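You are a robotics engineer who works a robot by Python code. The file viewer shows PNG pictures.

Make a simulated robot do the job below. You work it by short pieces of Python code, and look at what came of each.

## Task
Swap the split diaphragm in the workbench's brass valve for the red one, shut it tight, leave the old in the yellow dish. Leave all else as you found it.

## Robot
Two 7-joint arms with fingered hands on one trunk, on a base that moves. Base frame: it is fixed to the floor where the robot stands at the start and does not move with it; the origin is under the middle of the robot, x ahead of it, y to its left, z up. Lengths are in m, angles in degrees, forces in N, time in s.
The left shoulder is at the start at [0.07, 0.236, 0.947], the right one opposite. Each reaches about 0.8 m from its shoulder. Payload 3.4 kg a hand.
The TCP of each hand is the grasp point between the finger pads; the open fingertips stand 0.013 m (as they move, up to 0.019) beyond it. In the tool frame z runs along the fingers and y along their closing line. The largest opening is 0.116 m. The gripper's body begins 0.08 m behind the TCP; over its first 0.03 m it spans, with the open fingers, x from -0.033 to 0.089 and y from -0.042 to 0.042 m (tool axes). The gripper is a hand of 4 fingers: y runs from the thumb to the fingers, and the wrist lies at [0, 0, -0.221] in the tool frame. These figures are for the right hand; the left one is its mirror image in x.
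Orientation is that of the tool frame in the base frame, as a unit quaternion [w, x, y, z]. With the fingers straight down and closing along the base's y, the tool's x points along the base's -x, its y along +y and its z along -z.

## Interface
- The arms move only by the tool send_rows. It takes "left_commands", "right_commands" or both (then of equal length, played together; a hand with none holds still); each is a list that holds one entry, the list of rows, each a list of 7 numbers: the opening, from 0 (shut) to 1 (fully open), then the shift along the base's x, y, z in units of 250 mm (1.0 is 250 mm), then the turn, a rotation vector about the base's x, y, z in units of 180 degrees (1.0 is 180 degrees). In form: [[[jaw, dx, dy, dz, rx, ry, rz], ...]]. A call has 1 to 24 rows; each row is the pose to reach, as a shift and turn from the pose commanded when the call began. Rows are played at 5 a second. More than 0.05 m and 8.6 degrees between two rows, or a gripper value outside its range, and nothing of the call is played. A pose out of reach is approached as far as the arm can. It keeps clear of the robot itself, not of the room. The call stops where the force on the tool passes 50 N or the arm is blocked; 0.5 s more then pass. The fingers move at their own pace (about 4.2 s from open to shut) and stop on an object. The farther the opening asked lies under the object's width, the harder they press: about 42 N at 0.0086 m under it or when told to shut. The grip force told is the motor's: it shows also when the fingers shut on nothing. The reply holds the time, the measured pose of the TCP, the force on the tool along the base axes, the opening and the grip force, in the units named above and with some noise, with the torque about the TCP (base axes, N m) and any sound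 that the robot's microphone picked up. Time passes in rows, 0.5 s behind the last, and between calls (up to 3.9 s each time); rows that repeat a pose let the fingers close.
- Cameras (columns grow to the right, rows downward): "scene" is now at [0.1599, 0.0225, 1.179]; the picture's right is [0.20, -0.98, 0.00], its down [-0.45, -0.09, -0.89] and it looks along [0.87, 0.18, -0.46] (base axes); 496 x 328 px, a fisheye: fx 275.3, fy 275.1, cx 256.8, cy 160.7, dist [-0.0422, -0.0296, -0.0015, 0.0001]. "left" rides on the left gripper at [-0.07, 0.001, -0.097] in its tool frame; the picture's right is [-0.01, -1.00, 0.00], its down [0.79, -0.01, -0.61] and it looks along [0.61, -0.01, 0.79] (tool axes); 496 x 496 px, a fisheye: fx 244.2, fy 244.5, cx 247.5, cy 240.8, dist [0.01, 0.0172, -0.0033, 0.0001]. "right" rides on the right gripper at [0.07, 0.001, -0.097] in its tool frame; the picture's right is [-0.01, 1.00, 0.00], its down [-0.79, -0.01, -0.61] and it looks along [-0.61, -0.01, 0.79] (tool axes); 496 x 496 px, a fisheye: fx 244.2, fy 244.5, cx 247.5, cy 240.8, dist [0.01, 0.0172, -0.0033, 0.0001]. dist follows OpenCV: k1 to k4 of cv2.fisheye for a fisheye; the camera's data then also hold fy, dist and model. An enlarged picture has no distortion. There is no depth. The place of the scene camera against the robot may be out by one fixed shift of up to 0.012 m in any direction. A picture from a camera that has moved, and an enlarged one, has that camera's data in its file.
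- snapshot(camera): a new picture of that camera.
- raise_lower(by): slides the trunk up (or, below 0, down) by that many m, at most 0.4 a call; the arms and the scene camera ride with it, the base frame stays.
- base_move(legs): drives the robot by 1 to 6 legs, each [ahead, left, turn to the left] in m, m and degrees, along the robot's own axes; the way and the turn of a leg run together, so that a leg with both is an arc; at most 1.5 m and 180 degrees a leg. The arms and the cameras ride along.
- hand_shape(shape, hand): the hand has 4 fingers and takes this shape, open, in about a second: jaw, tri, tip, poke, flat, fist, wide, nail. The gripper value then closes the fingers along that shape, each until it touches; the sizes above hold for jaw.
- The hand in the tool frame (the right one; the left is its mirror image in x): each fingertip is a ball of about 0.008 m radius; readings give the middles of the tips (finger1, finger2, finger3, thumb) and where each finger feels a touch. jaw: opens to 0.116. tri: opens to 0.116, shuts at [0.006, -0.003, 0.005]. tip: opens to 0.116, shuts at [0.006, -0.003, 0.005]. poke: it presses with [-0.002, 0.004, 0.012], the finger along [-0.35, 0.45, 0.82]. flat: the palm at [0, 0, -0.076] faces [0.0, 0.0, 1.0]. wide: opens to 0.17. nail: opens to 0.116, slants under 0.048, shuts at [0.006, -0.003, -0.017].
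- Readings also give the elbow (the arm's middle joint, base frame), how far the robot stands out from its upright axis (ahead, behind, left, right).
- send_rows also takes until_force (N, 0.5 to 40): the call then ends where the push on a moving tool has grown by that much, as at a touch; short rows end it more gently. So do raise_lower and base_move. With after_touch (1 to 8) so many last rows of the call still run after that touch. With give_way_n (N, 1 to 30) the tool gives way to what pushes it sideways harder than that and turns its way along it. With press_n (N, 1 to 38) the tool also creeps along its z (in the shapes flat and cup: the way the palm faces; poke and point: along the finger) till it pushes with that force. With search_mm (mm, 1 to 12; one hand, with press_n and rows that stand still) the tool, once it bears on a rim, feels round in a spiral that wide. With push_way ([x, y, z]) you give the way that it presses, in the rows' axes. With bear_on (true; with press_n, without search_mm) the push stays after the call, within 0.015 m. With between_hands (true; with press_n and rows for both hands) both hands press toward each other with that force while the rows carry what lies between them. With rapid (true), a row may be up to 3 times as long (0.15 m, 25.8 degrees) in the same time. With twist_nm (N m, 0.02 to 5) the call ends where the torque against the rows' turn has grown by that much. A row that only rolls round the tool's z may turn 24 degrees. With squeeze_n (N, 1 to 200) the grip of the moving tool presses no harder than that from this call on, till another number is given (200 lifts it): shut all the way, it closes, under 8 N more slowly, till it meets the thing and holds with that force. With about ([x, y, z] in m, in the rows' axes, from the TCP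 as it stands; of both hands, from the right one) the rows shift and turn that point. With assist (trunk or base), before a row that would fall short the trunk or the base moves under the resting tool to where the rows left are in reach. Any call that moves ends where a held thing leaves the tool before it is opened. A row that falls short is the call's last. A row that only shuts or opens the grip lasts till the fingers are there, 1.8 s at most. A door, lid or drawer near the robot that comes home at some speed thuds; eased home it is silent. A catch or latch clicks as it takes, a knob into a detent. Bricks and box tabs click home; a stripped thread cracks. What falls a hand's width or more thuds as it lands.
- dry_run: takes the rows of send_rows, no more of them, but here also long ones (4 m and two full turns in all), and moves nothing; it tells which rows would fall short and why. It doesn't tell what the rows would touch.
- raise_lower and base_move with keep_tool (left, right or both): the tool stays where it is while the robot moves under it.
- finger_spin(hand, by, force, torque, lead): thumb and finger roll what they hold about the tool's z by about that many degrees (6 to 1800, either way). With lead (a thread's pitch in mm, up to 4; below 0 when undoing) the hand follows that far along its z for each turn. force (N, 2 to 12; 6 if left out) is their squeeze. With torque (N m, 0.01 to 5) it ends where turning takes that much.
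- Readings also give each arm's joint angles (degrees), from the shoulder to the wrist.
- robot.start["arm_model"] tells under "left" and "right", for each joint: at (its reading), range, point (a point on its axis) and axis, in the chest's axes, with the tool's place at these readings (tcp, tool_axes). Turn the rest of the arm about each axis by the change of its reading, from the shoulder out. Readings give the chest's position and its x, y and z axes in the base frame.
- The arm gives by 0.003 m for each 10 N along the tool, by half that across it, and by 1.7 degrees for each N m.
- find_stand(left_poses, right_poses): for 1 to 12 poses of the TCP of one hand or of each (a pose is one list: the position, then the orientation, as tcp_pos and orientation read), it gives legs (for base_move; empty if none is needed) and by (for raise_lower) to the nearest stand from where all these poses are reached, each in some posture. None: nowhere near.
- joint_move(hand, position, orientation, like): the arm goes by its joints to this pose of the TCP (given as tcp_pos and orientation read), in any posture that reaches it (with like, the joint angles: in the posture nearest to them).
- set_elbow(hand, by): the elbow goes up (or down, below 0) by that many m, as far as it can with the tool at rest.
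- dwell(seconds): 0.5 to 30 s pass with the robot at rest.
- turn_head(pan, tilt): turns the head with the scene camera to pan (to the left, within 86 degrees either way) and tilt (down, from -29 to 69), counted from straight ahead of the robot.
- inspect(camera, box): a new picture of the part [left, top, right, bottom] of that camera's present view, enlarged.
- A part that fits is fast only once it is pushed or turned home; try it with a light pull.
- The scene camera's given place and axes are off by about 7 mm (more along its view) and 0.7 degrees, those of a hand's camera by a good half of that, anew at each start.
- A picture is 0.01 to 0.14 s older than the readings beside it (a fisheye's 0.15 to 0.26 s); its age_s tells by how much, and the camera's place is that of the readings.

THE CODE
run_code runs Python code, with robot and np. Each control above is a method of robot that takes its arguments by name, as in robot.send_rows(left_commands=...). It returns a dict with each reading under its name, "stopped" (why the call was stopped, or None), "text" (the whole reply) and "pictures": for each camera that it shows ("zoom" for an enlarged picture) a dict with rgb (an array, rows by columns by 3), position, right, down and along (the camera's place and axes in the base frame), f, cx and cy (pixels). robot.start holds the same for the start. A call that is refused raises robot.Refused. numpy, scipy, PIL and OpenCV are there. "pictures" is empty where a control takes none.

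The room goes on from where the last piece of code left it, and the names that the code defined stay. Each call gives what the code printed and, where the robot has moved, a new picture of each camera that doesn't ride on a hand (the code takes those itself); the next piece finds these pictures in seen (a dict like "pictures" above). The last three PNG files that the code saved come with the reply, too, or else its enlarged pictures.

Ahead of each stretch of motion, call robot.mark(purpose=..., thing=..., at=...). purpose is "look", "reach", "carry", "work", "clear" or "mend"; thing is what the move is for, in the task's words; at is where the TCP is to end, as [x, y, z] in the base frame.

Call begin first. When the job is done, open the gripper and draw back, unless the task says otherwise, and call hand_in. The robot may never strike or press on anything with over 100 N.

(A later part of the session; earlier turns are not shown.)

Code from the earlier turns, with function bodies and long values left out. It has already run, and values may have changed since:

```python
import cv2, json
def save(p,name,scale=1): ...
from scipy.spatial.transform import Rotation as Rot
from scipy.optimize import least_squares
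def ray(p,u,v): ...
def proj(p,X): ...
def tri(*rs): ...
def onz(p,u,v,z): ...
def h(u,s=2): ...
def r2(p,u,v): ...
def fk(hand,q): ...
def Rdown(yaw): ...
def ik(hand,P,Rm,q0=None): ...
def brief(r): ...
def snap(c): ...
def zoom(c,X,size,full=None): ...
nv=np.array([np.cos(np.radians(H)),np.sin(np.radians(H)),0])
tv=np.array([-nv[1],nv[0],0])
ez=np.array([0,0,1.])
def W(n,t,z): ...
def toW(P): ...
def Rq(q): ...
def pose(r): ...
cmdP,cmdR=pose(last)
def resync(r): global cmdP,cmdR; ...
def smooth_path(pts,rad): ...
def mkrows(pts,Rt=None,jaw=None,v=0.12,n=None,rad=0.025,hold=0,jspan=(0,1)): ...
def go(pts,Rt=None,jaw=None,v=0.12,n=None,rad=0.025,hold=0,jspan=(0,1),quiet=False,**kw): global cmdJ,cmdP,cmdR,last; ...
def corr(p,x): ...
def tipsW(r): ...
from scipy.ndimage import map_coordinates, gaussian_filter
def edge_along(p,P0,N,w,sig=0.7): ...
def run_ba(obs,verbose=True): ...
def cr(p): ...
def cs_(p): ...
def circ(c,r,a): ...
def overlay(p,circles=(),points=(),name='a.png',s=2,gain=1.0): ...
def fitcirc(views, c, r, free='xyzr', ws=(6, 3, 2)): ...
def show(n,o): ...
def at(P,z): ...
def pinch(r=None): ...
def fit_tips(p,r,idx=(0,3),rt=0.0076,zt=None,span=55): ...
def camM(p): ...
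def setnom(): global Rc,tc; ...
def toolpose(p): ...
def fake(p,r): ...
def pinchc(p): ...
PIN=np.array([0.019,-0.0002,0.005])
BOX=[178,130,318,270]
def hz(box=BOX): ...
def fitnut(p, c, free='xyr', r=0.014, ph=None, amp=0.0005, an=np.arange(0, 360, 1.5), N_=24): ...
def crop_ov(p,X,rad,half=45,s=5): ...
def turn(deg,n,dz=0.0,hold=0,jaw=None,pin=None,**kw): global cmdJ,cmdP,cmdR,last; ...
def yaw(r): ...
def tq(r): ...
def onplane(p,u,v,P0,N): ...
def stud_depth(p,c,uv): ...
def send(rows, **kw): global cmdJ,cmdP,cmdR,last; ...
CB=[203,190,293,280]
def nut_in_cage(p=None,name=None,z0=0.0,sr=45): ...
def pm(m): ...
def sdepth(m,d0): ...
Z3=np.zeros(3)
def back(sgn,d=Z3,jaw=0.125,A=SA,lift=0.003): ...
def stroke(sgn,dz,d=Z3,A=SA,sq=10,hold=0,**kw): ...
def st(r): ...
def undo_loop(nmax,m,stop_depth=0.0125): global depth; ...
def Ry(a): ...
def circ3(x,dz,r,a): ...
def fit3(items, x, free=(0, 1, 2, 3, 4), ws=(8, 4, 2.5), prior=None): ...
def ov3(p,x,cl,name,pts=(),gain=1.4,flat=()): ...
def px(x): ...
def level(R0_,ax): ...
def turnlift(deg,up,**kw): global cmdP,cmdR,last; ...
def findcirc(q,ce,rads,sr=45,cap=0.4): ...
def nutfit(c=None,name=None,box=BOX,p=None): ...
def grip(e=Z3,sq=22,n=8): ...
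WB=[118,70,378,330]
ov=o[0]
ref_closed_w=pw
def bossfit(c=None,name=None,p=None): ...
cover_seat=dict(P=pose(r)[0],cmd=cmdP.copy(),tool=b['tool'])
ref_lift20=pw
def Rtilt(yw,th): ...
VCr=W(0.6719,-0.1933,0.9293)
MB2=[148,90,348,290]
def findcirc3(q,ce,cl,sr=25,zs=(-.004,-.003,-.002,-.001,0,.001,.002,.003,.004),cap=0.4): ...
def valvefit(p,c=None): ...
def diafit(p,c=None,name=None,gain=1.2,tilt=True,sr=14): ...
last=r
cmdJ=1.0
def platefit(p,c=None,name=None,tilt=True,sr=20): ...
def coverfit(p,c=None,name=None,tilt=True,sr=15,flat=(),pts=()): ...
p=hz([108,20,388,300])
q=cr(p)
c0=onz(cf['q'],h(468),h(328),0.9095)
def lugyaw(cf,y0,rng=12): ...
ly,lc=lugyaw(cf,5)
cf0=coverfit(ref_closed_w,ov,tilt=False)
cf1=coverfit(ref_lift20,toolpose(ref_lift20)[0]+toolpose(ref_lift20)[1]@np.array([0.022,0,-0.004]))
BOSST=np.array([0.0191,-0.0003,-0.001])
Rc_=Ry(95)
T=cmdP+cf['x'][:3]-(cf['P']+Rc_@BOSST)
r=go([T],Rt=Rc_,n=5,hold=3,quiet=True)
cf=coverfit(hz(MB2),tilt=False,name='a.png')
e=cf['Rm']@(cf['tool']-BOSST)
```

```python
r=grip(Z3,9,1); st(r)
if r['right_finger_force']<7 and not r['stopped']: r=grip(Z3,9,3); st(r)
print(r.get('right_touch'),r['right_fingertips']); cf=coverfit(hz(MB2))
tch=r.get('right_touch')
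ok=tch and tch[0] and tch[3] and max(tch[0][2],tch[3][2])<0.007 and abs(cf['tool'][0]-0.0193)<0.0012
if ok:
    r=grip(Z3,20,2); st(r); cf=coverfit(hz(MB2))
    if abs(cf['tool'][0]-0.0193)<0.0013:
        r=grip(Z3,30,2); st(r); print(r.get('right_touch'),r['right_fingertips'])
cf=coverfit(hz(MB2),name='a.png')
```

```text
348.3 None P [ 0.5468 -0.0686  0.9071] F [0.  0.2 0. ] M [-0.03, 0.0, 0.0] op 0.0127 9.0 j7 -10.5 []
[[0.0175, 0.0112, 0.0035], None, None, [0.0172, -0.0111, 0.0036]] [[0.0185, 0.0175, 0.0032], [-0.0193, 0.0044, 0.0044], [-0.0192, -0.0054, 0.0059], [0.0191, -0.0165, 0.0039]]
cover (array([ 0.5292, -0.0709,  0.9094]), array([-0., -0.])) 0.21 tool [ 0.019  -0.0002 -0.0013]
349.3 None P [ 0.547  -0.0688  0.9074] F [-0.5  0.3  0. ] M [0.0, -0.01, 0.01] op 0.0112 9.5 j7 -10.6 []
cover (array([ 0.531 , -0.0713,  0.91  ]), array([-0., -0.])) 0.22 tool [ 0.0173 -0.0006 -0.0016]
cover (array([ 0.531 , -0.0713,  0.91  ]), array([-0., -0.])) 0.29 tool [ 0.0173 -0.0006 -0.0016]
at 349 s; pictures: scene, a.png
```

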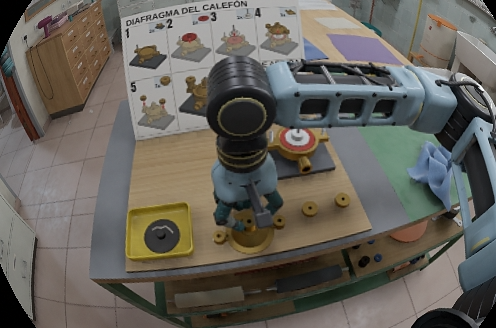

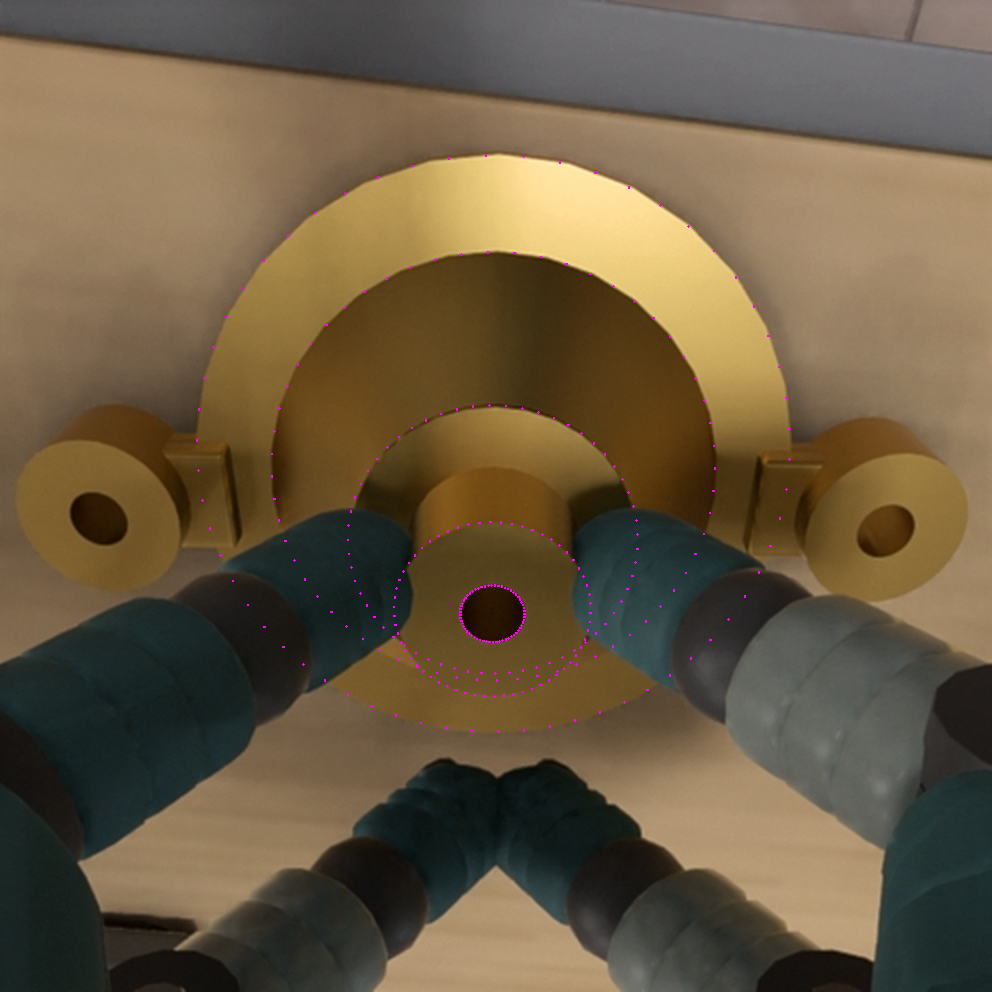

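```python
print(last.get('right_touch'),last['right_fingertips'])
r=grip(Z3,22,3); brief(r); cf=coverfit(hz(MB2),name='a.png'); print(lugyaw(cf,4,8)[0])
```

```text
[[0.0174, 0.0114, 0.0052], None, None, [0.0166, -0.0106, 0.0042]] [[0.0186, 0.016, 0.0039], [-0.0187, 0.0046, 0.0046], [-0.0193, -0.0051, 0.0051], [0.0193, -0.0163, 0.0035]]
clock: 350.0
right_tcp_pos: [0.5223, 0.1761, 0.9073]
right_orientation: [0.001, -0.266, 0.964, 0.002]
right_force: [-0.2, 0.7, 0.5]
right_mean force: [-0.66, -0.25, -0.14]
right_moment: [0.01, -0.02, 0.01]
right_opening: 0.0115
right_finger_force: 10.1
right_shape: tip
right_fingertips: [[0.0186, 0.016, 0.0039], [-0.0187, 0.0046, 0.0046], [-0.0193, -0.0057, 0.005], [0.0193, -0.0163, 0.0035]]
right_touch: [[0.0166, 0.0096, 0.0046], -, -, [0.017, -0.0115, 0.0045]]
right_joint angles: [95.4, 31.6, -88.4, 116.1, 95.9, -91.8, -10.6]
right joints allow a turn about the tool's z of: [180.0, -160.0]
robot x, y, heading: [0.1652, 0.067, 25.8]
chest position: [0.1613, 0.0662, 1.0909]
cover (array([ 0.5309, -0.0712,  0.9097]), array([ 0., -0.])) 0.25 tool [ 0.0173 -0.0006 -0.0015]
3.7999999999999723
at 350 s; pictures: scene, a.png
```

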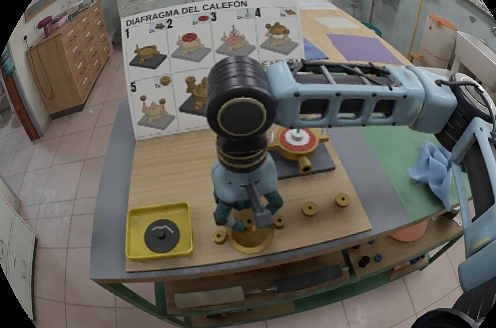

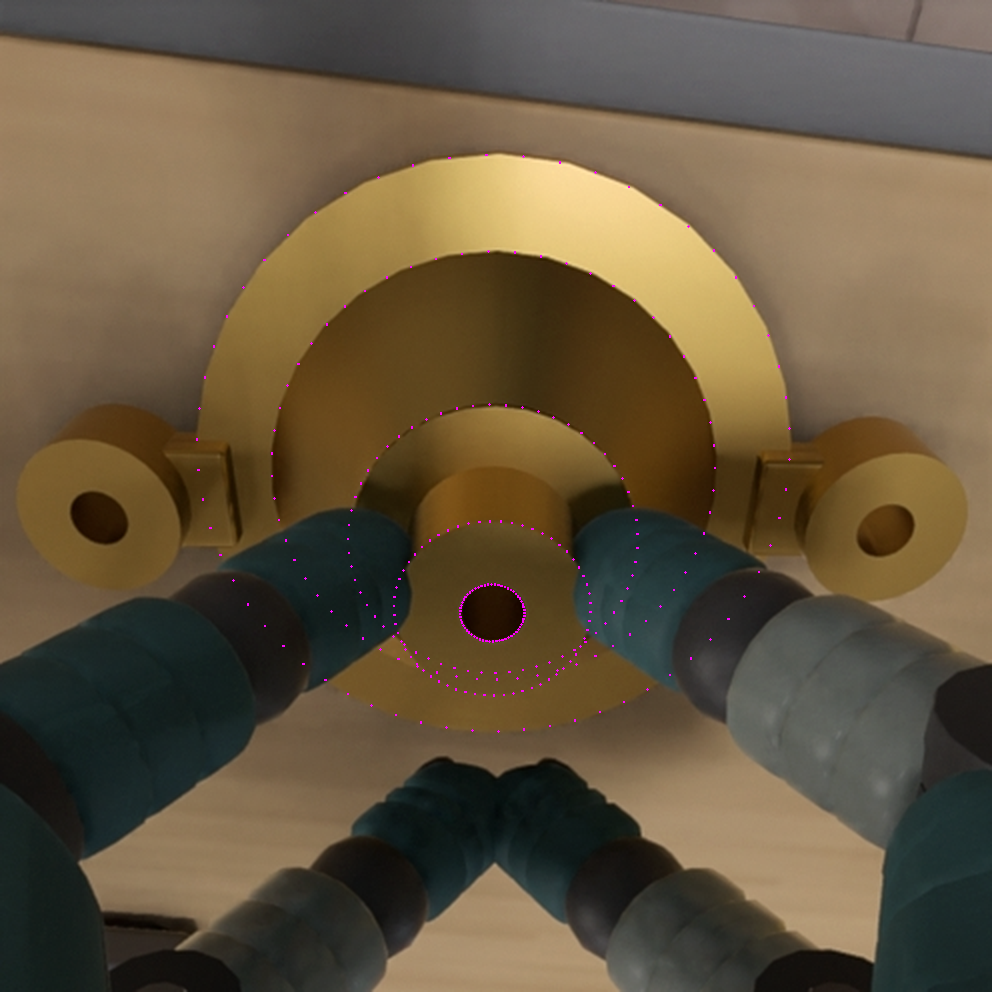

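```python
BOSST=np.array([0.0198,-0.0003,-0.0013])
r=send([(0.26,Z3,0)]); st(r)
while r['right_opening']<0.027: r=send([(0.26,Z3,0)]*2); st(r)
cf=coverfit(hz(MB2),cf['x'][:3],tilt=False)
Rc_=Ry(110); T=cmdP+cf['x'][:3]-(cf['P']+Rc_@BOSST)
r=go([T],Rt=Rc_,n=4,hold=3,quiet=True); st(r); print(r.get('right_touch'))
cf=coverfit(hz(MB2),tilt=False,name='a.png')
e=cf['Rm']@(cf['tool']-BOSST); print(toW(e))
```

```text
351.2 None P [ 0.547  -0.0687  0.9075] F [-0.4 -0.3 -0. ] M [-0.04, 0.0, -0.01] op 0.0319 0.1 j7 -10.6 []
cover (array([ 0.5309, -0.0713,  0.9097]), array([0., 0.])) 0.3 tool [ 0.0174 -0.0006 -0.0013]
352.7 None P [ 0.5489 -0.0624  0.908 ] F [0.1 0.  0.3] M [0.0, 0.0, -0.02] op 0.0312 0.1 j7 -25.5 []
None
cover (array([ 0.53  , -0.0715,  0.9094]), array([0., 0.])) 0.3 tool [ 0.0203 -0.0005 -0.0009]
[-0.0004 -0.0003 -0.0004]
at 353 s; pictures: scene, a.png
```

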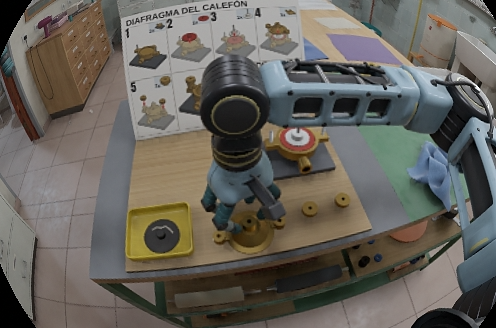

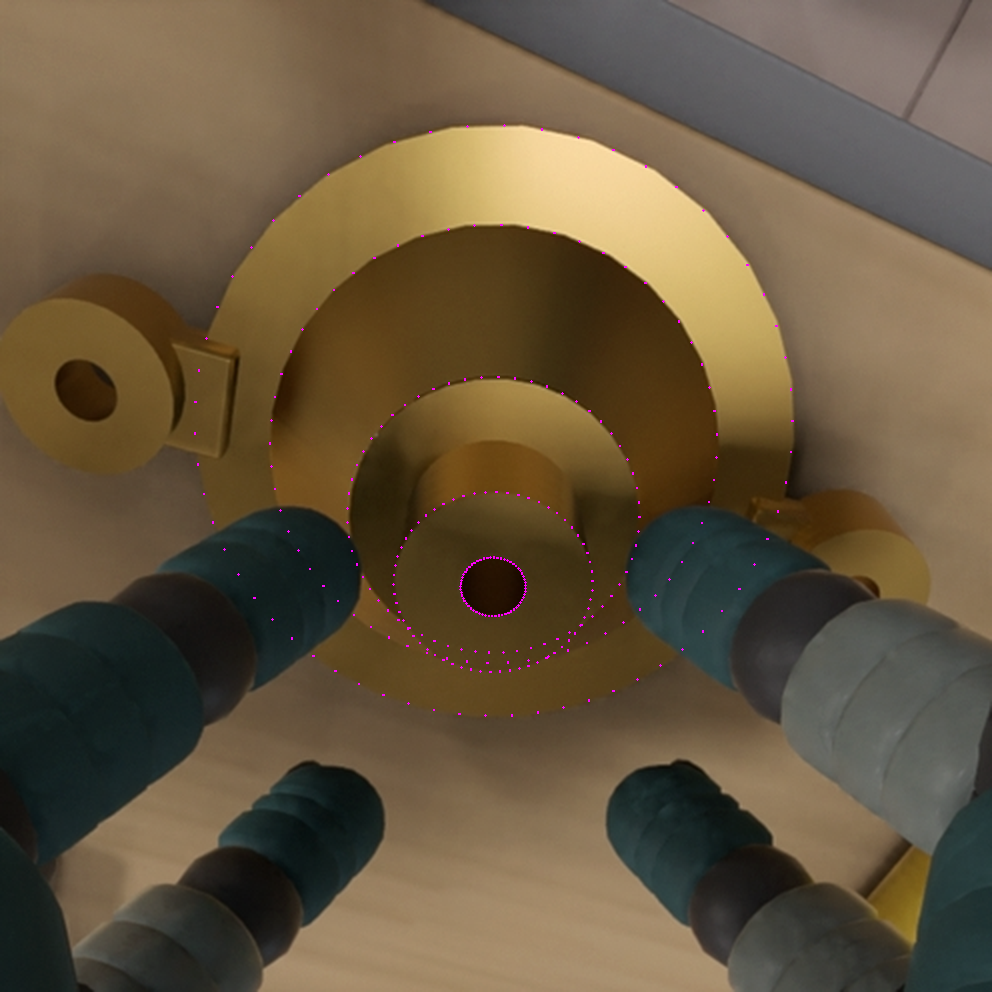

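```python
for sq in (10,18,28):
    r=grip(Z3,sq,1 if sq==10 else 2); st(r)
    if r['right_finger_force']<7 and not r['stopped']: r=grip(Z3,sq,3); st(r)
    print(r.get('right_touch')); cf=coverfit(hz(MB2))
    if abs(cf['tool'][0]-0.02)>0.0016 or r['stopped']: break
cf=coverfit(hz(WB),name='a.png'); print(lugyaw(cf,4,8)[0])
```

```text
354.9 None P [ 0.5489 -0.0623  0.9077] F [-0.2 -0.   0.1] M [-0.01, 0.0, 0.03] op 0.0111 10.1 j7 -25.4 []
[[0.0184, 0.01, 0.0042], None, None, [0.0183, -0.0115, 0.0044]]
cover (array([ 0.53  , -0.0715,  0.9089]), array([0.1, 0. ])) 0.28 tool [ 0.0202 -0.0006 -0.0006]
355.6 None P [ 0.549  -0.0626  0.9076] F [-0.3  0.1 -0.3] M [0.04, 0.0, 0.02] op 0.0109 17.7 j7 -25.5 []
[[0.0171, 0.0101, 0.0036], None, None, [0.0192, -0.01, 0.0037]]
cover (array([ 0.5301, -0.0716,  0.9093]), array([0.2, 0.1])) 0.24 tool [ 0.0202 -0.0005 -0.0011]
356.1 None P [ 0.5493 -0.0627  0.9071] F [-0.3 -0.3  0.4] M [0.07, -0.01, 0.05] op 0.0112 28.3 j7 -25.5 []
[[0.0185, 0.0097, 0.0041], None, None, [0.0195, -0.0099, 0.0026]]
cover (array([ 0.5306, -0.0713,  0.9094]), array([0.1, 0. ])) 0.28 tool [ 0.0203 -0.0004 -0.0012]
cover (array([ 0.5306, -0.0713,  0.9094]), array([0.1, 0. ])) 0.2 tool [ 0.0202 -0.0004 -0.0012]
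3.1499999999999746
at 356 s; pictures: scene, a.png
```

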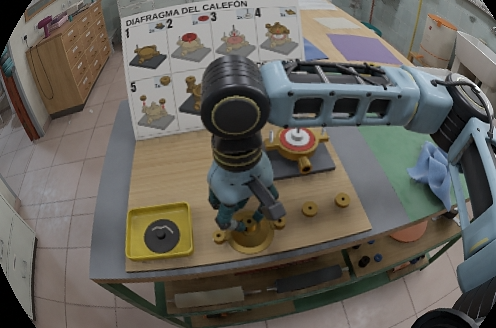

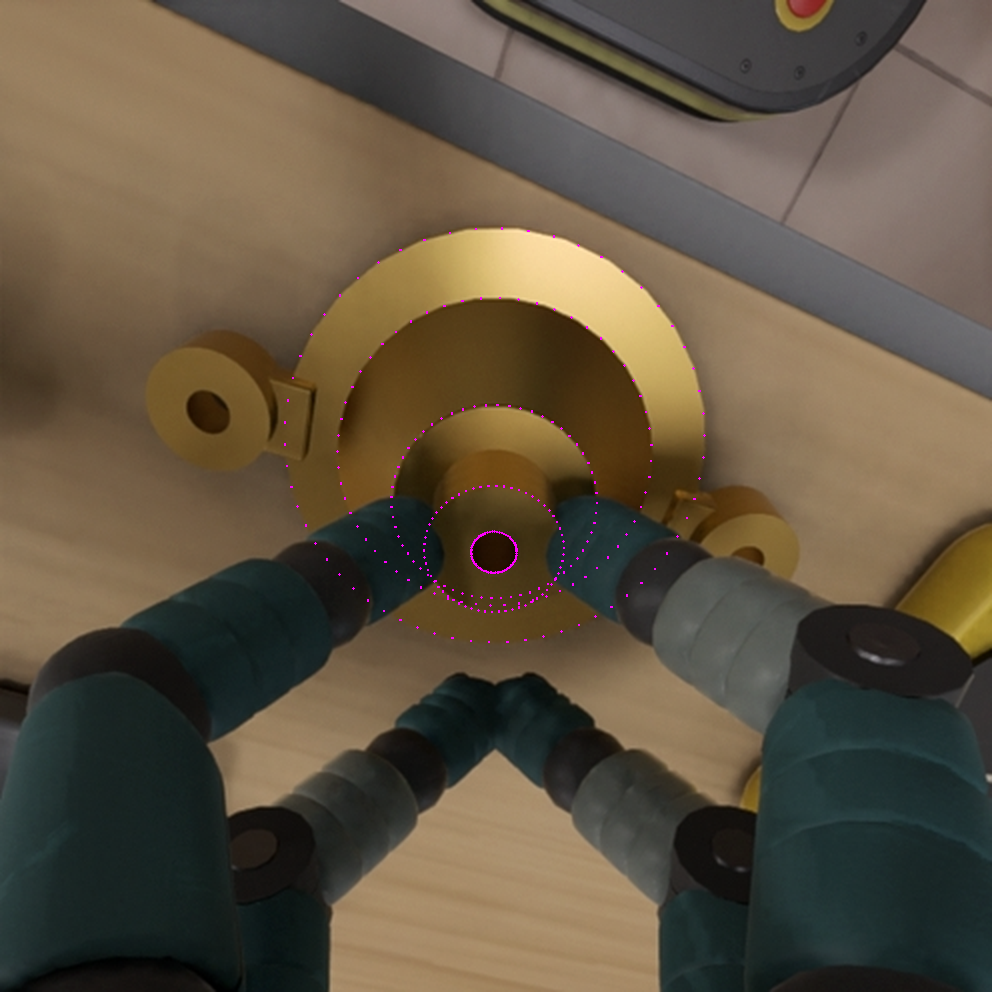

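```python
resync(last); cmdR=Rc_
seatB=cover_seat['P']+Ry(90)@cover_seat['tool']; print(toW(seatB))
robot.mark(purpose='carry',thing='cover of the brass valve',at=list(seatB-Ry(105.6)@cf['tool']))
r=send([(0,ez*z,0) for z in (0.001,0.003,0.006,0.008,0.008)]); st(r)
cf=coverfit(hz(WB)); ly=lugyaw(cf,3,6)[0]; print(ly)
assert not r['stopped'] and r['right_finger_force']>24 and abs(cf['tool'][0]-0.0202)<0.001 and cf['tool'][2]<0.0003
ay=np.degrees(np.arctan2(cf['Rm'][:,1]@tv,cf['Rm'][:,1]@nv)); rel=ay-ly; print(ay,rel)
Rv=Ry(rel-1.2); T=seatB-Rv@cf['tool']
r=go([at(cmdP,1.035),at(T,1.035)],Rt=Rv,v=0.075,rad=0.05,hold=1,quiet=True); st(r)
cf=coverfit(hz(WB),name='a.png'); print(lugyaw(cf,0,6)[0]); save(zoom('scene',at(VCr,0.975),100),'b.png',2)
```

```text
[ 0.6723 -0.1933  0.9681]
357.6 None P [ 0.549  -0.0636  0.9161] F [-0.1 -0.5 -3.6] M [0.02, -0.07, 0.01] op 0.0111 27.7 j7 -25.4 []
cover (array([ 0.5292, -0.0714,  0.9183]), array([-1.1, -0.5])) 0.21 tool [ 0.0203 -0.0001 -0.0013]
1.499999999999984
109.95003152330864 108.45003152330865
362.1 None P [ 0.6921 -0.1894  1.0352] F [ 0.4 -0.2 -4.6] M [0.1, -0.05, -0.04] op 0.0111 27.5 j7 -60.1 []
cover (array([ 0.6731, -0.1955,  1.0366]), array([-0.9, -0.8])) 0.2 tool [ 0.0203 -0.0002 -0.0012]
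-1.3000000000000167
at 362 s; pictures: scene, a.png, b.png
```

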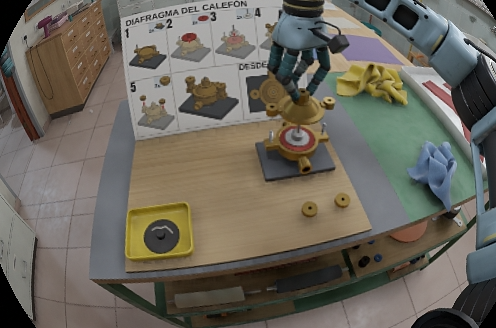

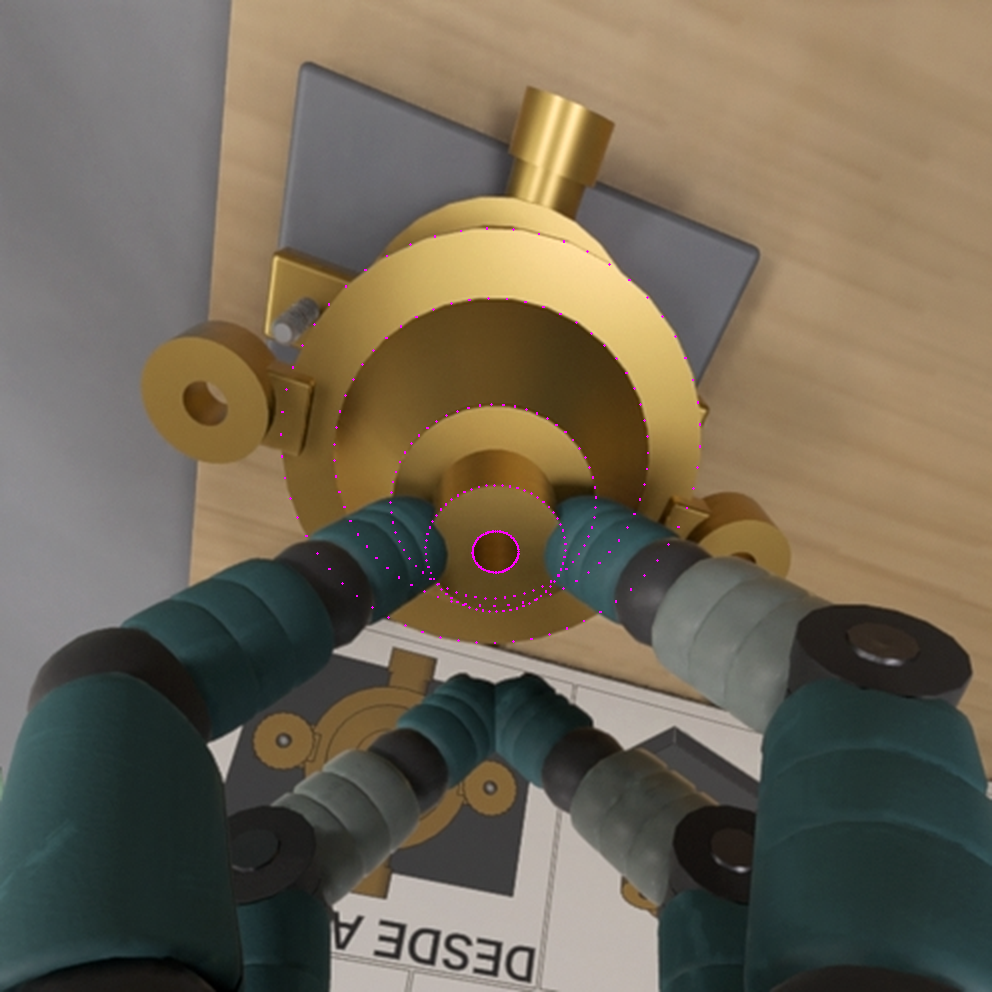

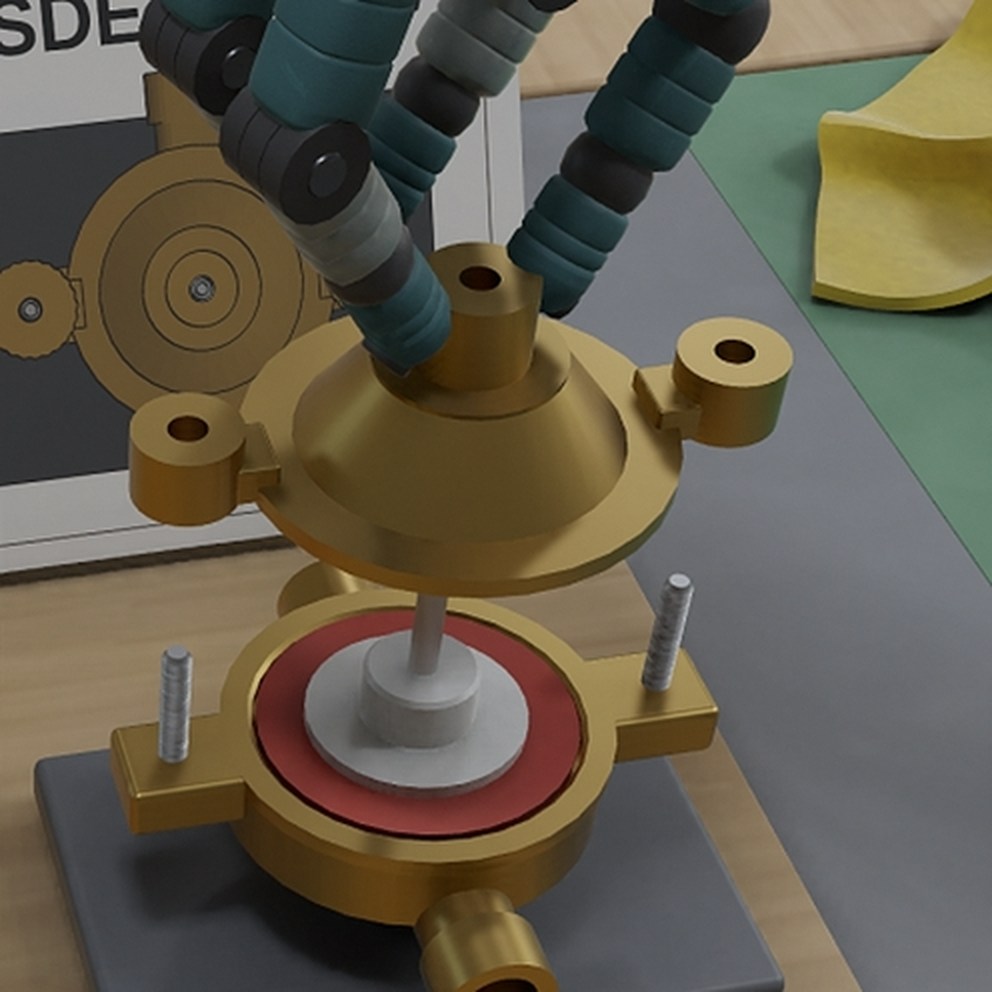

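```python
q0=cr(ref_closed_w); zb=cf0['x'][2]
sL=fitcirc([(q0,np.arange(0,360,15))],onz(q0,h(755),h(483),zb-0.0103),0.00204,'xy',ws=(1.5,1))[0]
sR=fitcirc([(q0,np.arange(0,360,15))],onz(q0,h(236),h(473),zb-0.0103),0.00204,'xy',ws=(1.5,1))[0]
C0=(sL+sR)/2; C0[2]=zb-0.0375; wv=(sL-sR)/np.linalg.norm(sL-sR); uv_=np.cross(wv,ez)
print(toW(C0),np.linalg.norm(sL-sR),np.degrees(np.arctan2(-wv@nv,wv@tv)))
def vf(X): return np.array([(X-C0)@uv_,(X-C0)@wv,X[2]-C0[2]])
segs=[((225,158),(430,163),-0.0470),((575,167),(775,170),-0.0470),((207,180),(240,360),-0.047),((790,190),(755,370),-0.047),
      ((470,86),(535,87),-0.008),((470,177),(535,179),-0.008),((443,100),(445,165),-0.018),((561,100),(557,165),-0.018)]
MOD=[]
for a,b_,z in segs:
    n_=max(5,int(np.hypot(a[0]-b_[0],a[1]-b_[1])/12)); U=h(np.linspace(a,b_,n_)); d=np.array(b_,float)-a; N=np.tile(np.array([d[1],-d[0]])/np.linalg.norm(d),(n_,1))
    pts,s_=edge_along(q0,U,N,2.5); X=np.array([vf(onz(q0,u,v,C0[2]+z)) for u,v in pts])
    dd=X[-1]-X[0];dd/=np.linalg.norm(dd)
    MOD+=[(x_,dd) for x_ in X]
MX=np.array([m_[0] for m_ in MOD]);MD=np.array([m_[1] for m_ in MOD])
def basefit(p,c,ws=(8,4,2.5),name=None):
    q=cr(p); x=np.r_[c,0.]
    def pts3(x,X):
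        Rz=Rot.from_euler('z',x[3]).as_matrix(); return x[:3]+X@(Rz@np.c_[uv_,wv,ez]).T
    for w in ws:
        U=proj(q,pts3(x,MX));T_=proj(q,pts3(x,MX+MD*0.001))-U;N=np.c_[T_[:,1],-T_[:,0]];N/=np.linalg.norm(N,axis=1)[:,None]
        ok=(U>w).all(1)&(U<495-w).all(1); pts,s_=edge_along(q,U[ok],N[ok],w); g=s_>3
        s=least_squares(lambda y:((proj(q,pts3(y,MX[ok][g]))-pts[g])*N[ok][g]).sum(1),x,loss='cauchy',f_scale=0.4,x_scale=[.001,.001,.001,.01]);x=s.x
    w2=Rot.from_euler('z',x[3]).apply(wv); yw=np.degrees(np.arctan2(-w2@nv,w2@tv))
    print('base',toW(x[:3]),'yaw',round(yw,2),round(float(np.median(abs(s.fun))),2),len(s.fun))
    return dict(c=x[:3],yaw=yw,w=w2,pts=pts3(x,MX))
bf=basefit(ref_lift20,W(0.671,-0.195,0.931)); print('lift20 lug mid',toW(np.mean(lugyaw(cf1,0,4)[1],0)-bf['c']))
bf=basefit(cf['p'],W(0.672,-0.195,0.931)); ly,lc=lugyaw(cf,0,4); print('now lug mid',toW(np.mean(lc,0)-bf['c']))
overlay(cf['q'],[(bf['c'],0.0405)],list(bf['pts'][::3])+[bf['c']-0.052*bf['w']+0.0272*ez])
```

```text
[ 0.6719 -0.1937  0.9297] 0.10322159592536163 -1.2009307923641772
base [ 0.6714 -0.1953  0.9335] yaw -1.11 0.11 82
lift20 lug mid [0.0002 0.0001 0.0321]
base [ 0.6728 -0.1956  0.9319] yaw -1.22 0.13 83
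now lug mid [ 0.0006 -0.0002  0.0818]
at 362 s; pictures: a.png
```

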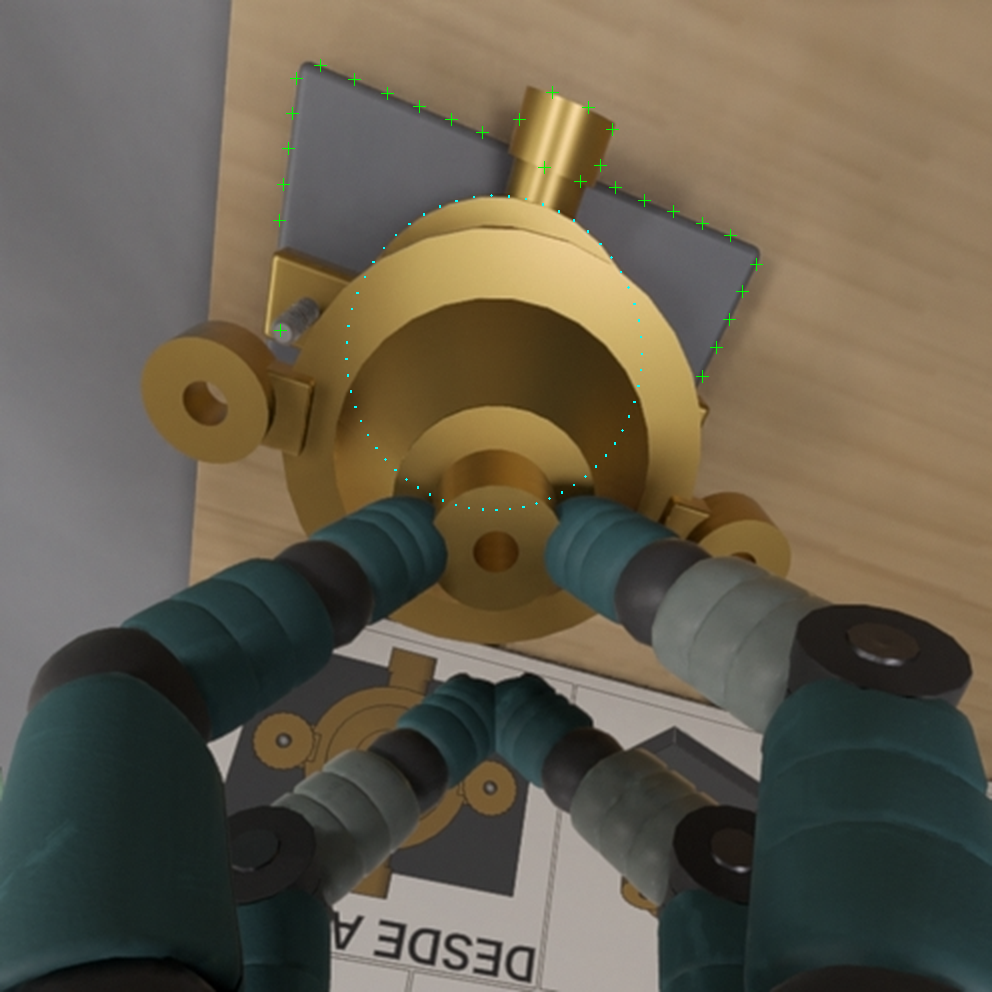

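```python
print(toW(cmdP),cmdJ)
print(last['text'])
```

```text
[ 0.6917 -0.1872  1.035 ] 0
clock: 362.1
left_tcp_pos: [0.3816, 0.4652, 1.2326]
left_orientation: [-0.001, -0.221, 0.975, 0.0]
left_force: [0.4, 0.1, 0.0]
left_moment: [0.0, -0.01, 0.01]
left_opening: 0.1162
left_finger_force: 0.1
left_shape: jaw
left_fingertips: [[-0.0181, 0.0659, 0.0054], [0.0191, 0.0669, 0.0048], [0.0191, -0.0663, 0.005], [-0.019, -0.0652, 0.005]]
left_joint angles: [-6.8, 144.6, 39.0, 82.6, -34.1, 111.7, -62.0]
left_elbow: [0.0998, 0.4606, 1.319]
right_tcp_pos: [0.7055, 0.1307, 1.0352]
right_orientation: [0.002, -0.367, 0.93, 0.002]
right_force: [0.4, 0.0, -4.6]
right_moment: [0.1, -0.05, -0.04]
right_opening: 0.0111
right_finger_force: 27.5
right_shape: tip
right_fingertips: [[0.0187, 0.0156, 0.0045], [-0.0181, 0.0038, 0.0037], [-0.0187, -0.0058, 0.0043], [0.0191, -0.0151, 0.0032]]
right_touch: [[0.0178, 0.0097, 0.0041], -, -, [0.0198, -0.01, 0.0029]]
right_joint angles: [106.2, 34.6, -83.8, 79.6, 100.8, -107.0, -60.1]
right_elbow: [0.5901, -0.1404, 1.1641]
right joints allow a turn about the tool's z of: [240.0, -110.0]
trunk travel left (down, up): [-0.598, 0.342]
robot x, y, heading: [0.1652, 0.067, 25.8]
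stands out: [0.571, 0.263, 0.456, 0.436]
chest position: [0.1635, 0.0659, 1.0913]
chest axes: [[0.9022, 0.4312, -0.003], [-0.4312, 0.9022, -0.0001], [0.0027, 0.0014, 1.0]]
head pan, tilt: [-12.0, 47.9]
at 362 s; pictures: none, as the robot has not moved
```

```python
print(WB,BOX,CB,PIN,BOSST)
cf=coverfit(hz(WB),name='a.png'); ly,lc=lugyaw(cf,0,4); bf=basefit(cf['p'],W(0.672,-0.195,0.931)); print(ly,toW(np.mean(lc,0)-bf['c']))
save(snap('right'),'b.png',2)
```

```text
[118, 70, 378, 330] [178, 130, 318, 270] [203, 190, 293, 280] [ 0.019  -0.0002  0.005 ] [ 0.0198 -0.0003 -0.0013]
cover (array([ 0.6731, -0.1955,  1.0367]), array([-0.9, -0.8])) 0.21 tool [ 0.0203 -0.0002 -0.0012]
base [ 0.6728 -0.1956  0.9319] yaw -1.22 0.12 83
-1.3000000000000096 [ 0.0006 -0.0002  0.0818]
at 362 s; pictures: a.png, b.png
```

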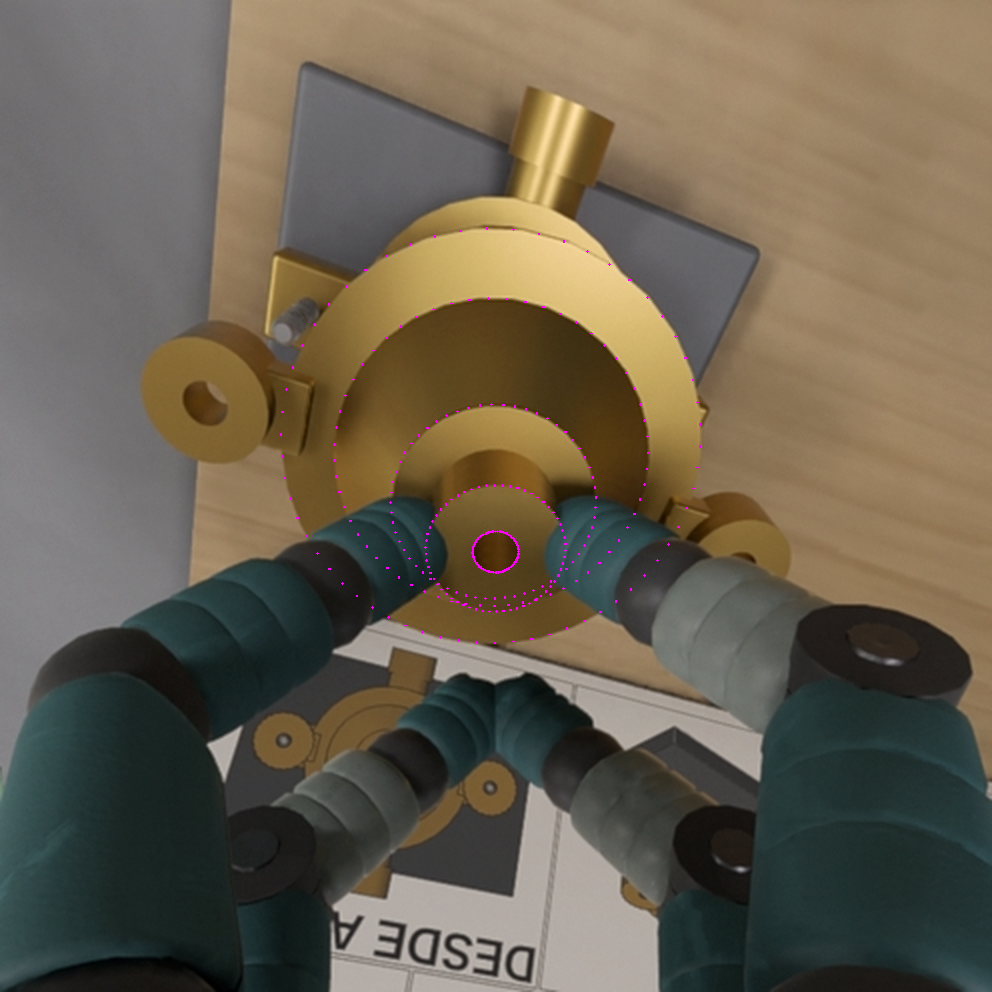

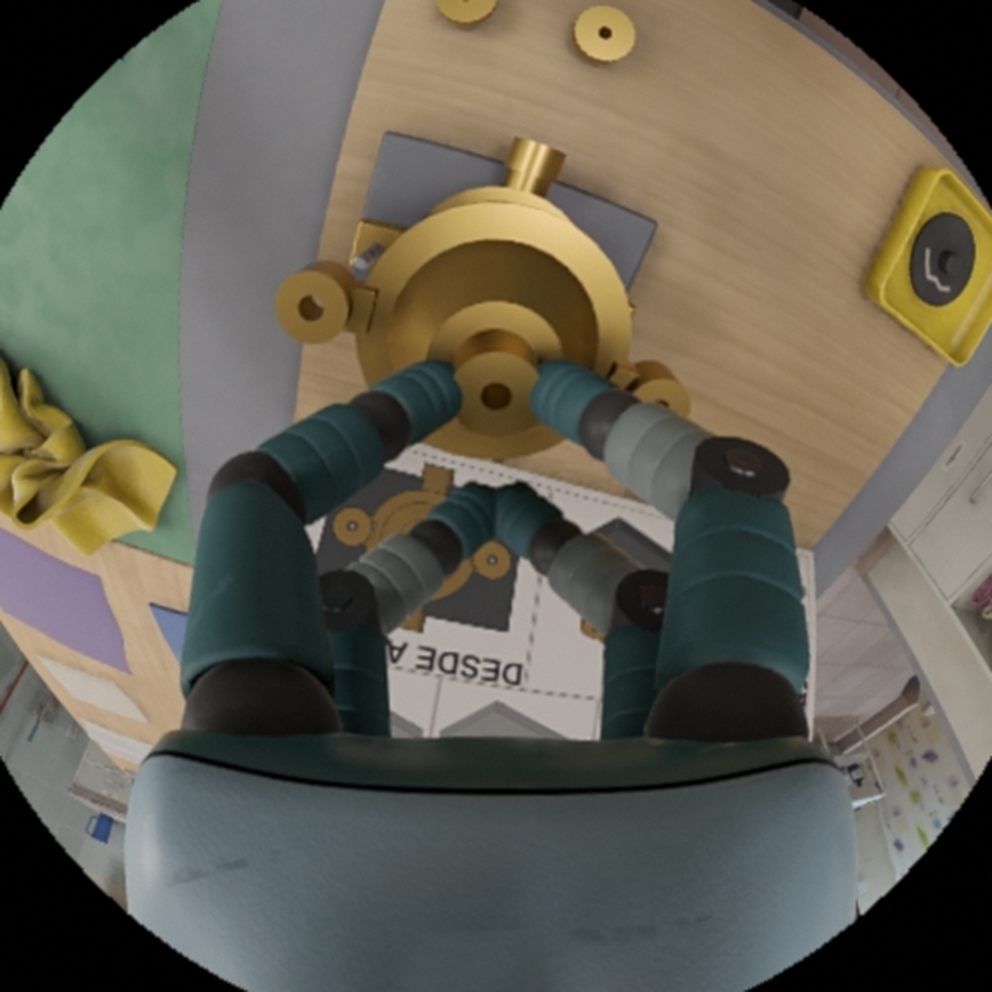

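```python
Ru=Rot.from_rotvec(-cf['x'][3]*nv-cf['x'][4]*tv).as_matrix()
b=cmdR@cf['tool']
tgt=cmdP+b-Ru@b-0.034*ez
robot.mark(purpose='carry',thing='valve cover',at=[float(a) for a in tgt-0.033*ez])
r=go([tgt],Rt=Ru@cmdR,n=6,hold=3,quiet=True); st(r)
cf=coverfit(hz(WB),name='a.png'); ly,lc=lugyaw(cf,0,4); bf=basefit(cf['p'],W(0.672,-0.195,0.931)); print(ly,toW(np.mean(lc,0)-bf['c']))
z=zoom('scene',W(0.672,-0.195,0.96),90); save(z,'b.png',2)
```

```text
363.9 None P [ 0.6918 -0.1878  1.0003] F [ 0.  -0.2 -3.2] M [0.08, -0.03, 0.01] op 0.0111 27.9 j7 -59.8 []
cover (array([ 0.6734, -0.1949,  1.0029]), array([-0.3, -0. ])) 0.21 tool [ 0.0203 -0.0002 -0.0012]
base [ 0.672  -0.195   0.9321] yaw -1.29 0.12 83
-1.5500000000000087 [0.0014 0.     0.0478]
at 364 s; pictures: scene, a.png, b.png
```

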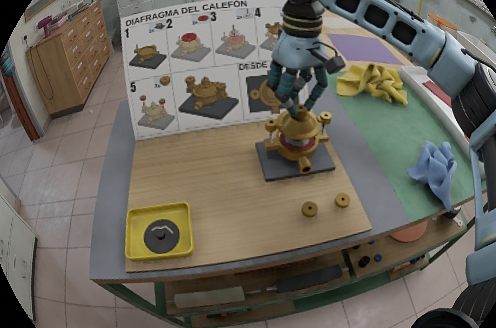

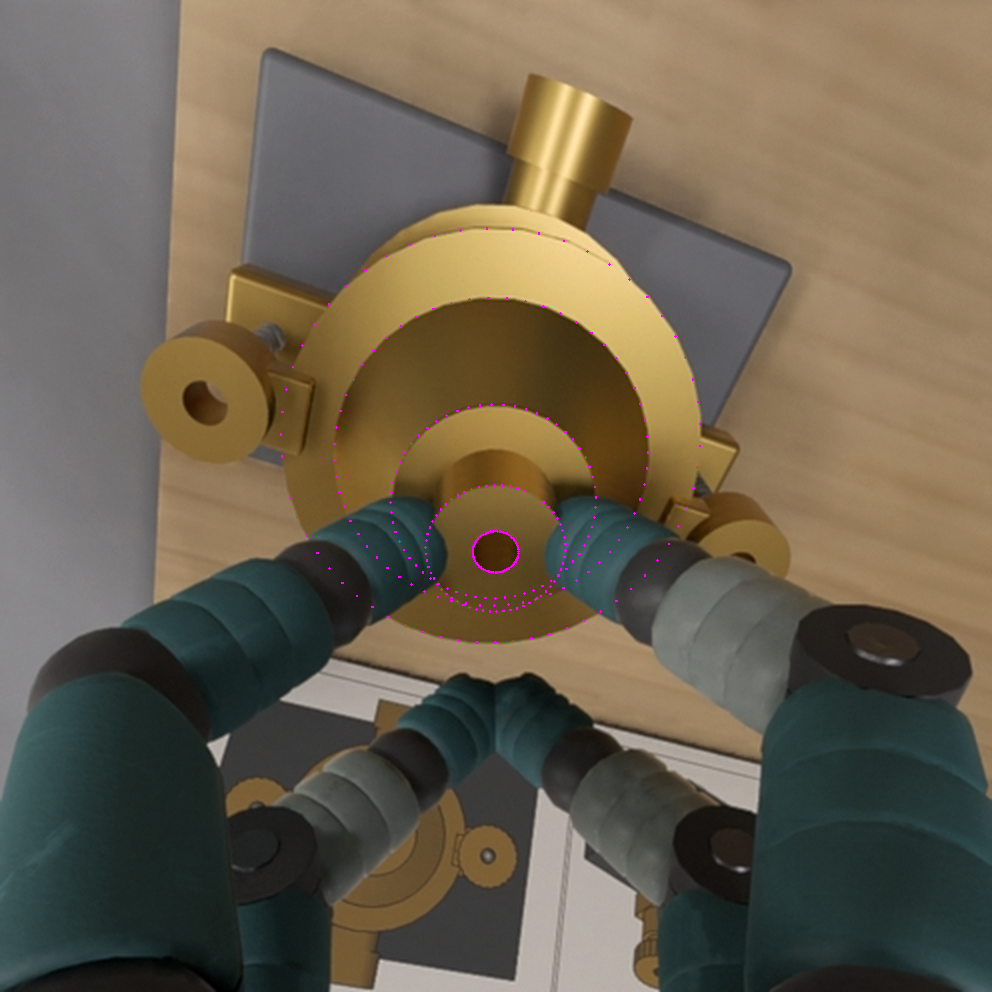

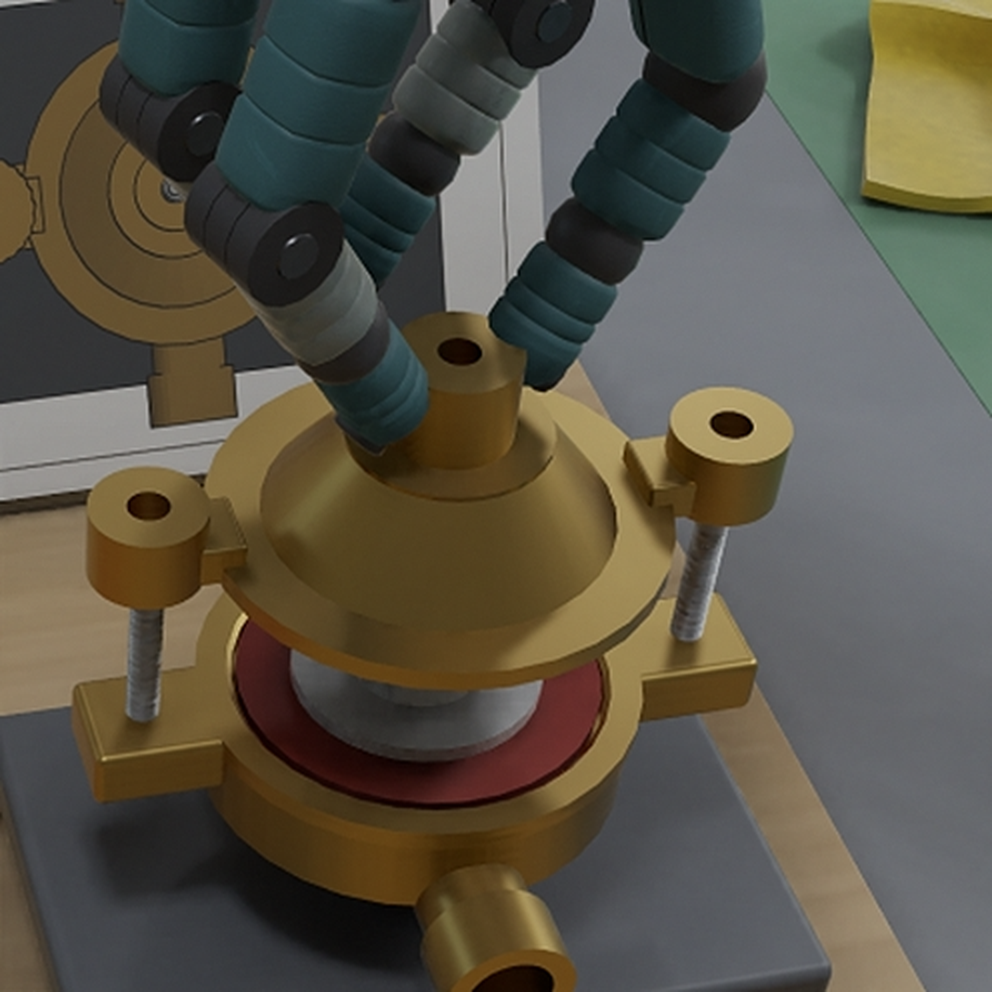

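```python
e=-0.0009*nv
rows=[(0,e-0.001*ez,0.1),(0,e-0.0025*ez,0.15)]+[(0,e-(0.0025+0.0015*i)*ez,0.15) for i in range(1,8)]
rows+=[rows[-1]]*2
r=send(rows,until_force=3); st(r)
cf=coverfit(hz(WB),name='a.png'); ly,lc=lugyaw(cf,0,4); bf=basefit(cf['p'],W(0.672,-0.195,0.931)); print(ly,toW(np.mean(lc,0)-bf['c']))
z=zoom('scene',W(0.672,-0.195,0.96),90); save(z,'b.png',2)
```

```text
366.4 None P [ 0.691  -0.1893  0.9878] F [ 0.1  0.6 -3.8] M [0.06, -0.07, 0.0] op 0.0111 28.2 j7 -59.4 []
cover (array([ 0.6706, -0.1962,  0.9905]), array([ 0.1, -0.1])) 0.22 tool [ 0.0204 -0.0003 -0.0011]
base [ 0.6702 -0.1951  0.9321] yaw -1.24 0.13 83
-1.7000000000000082 [ 0.0005 -0.001   0.0353]
at 366 s; pictures: scene, a.png, b.png
```

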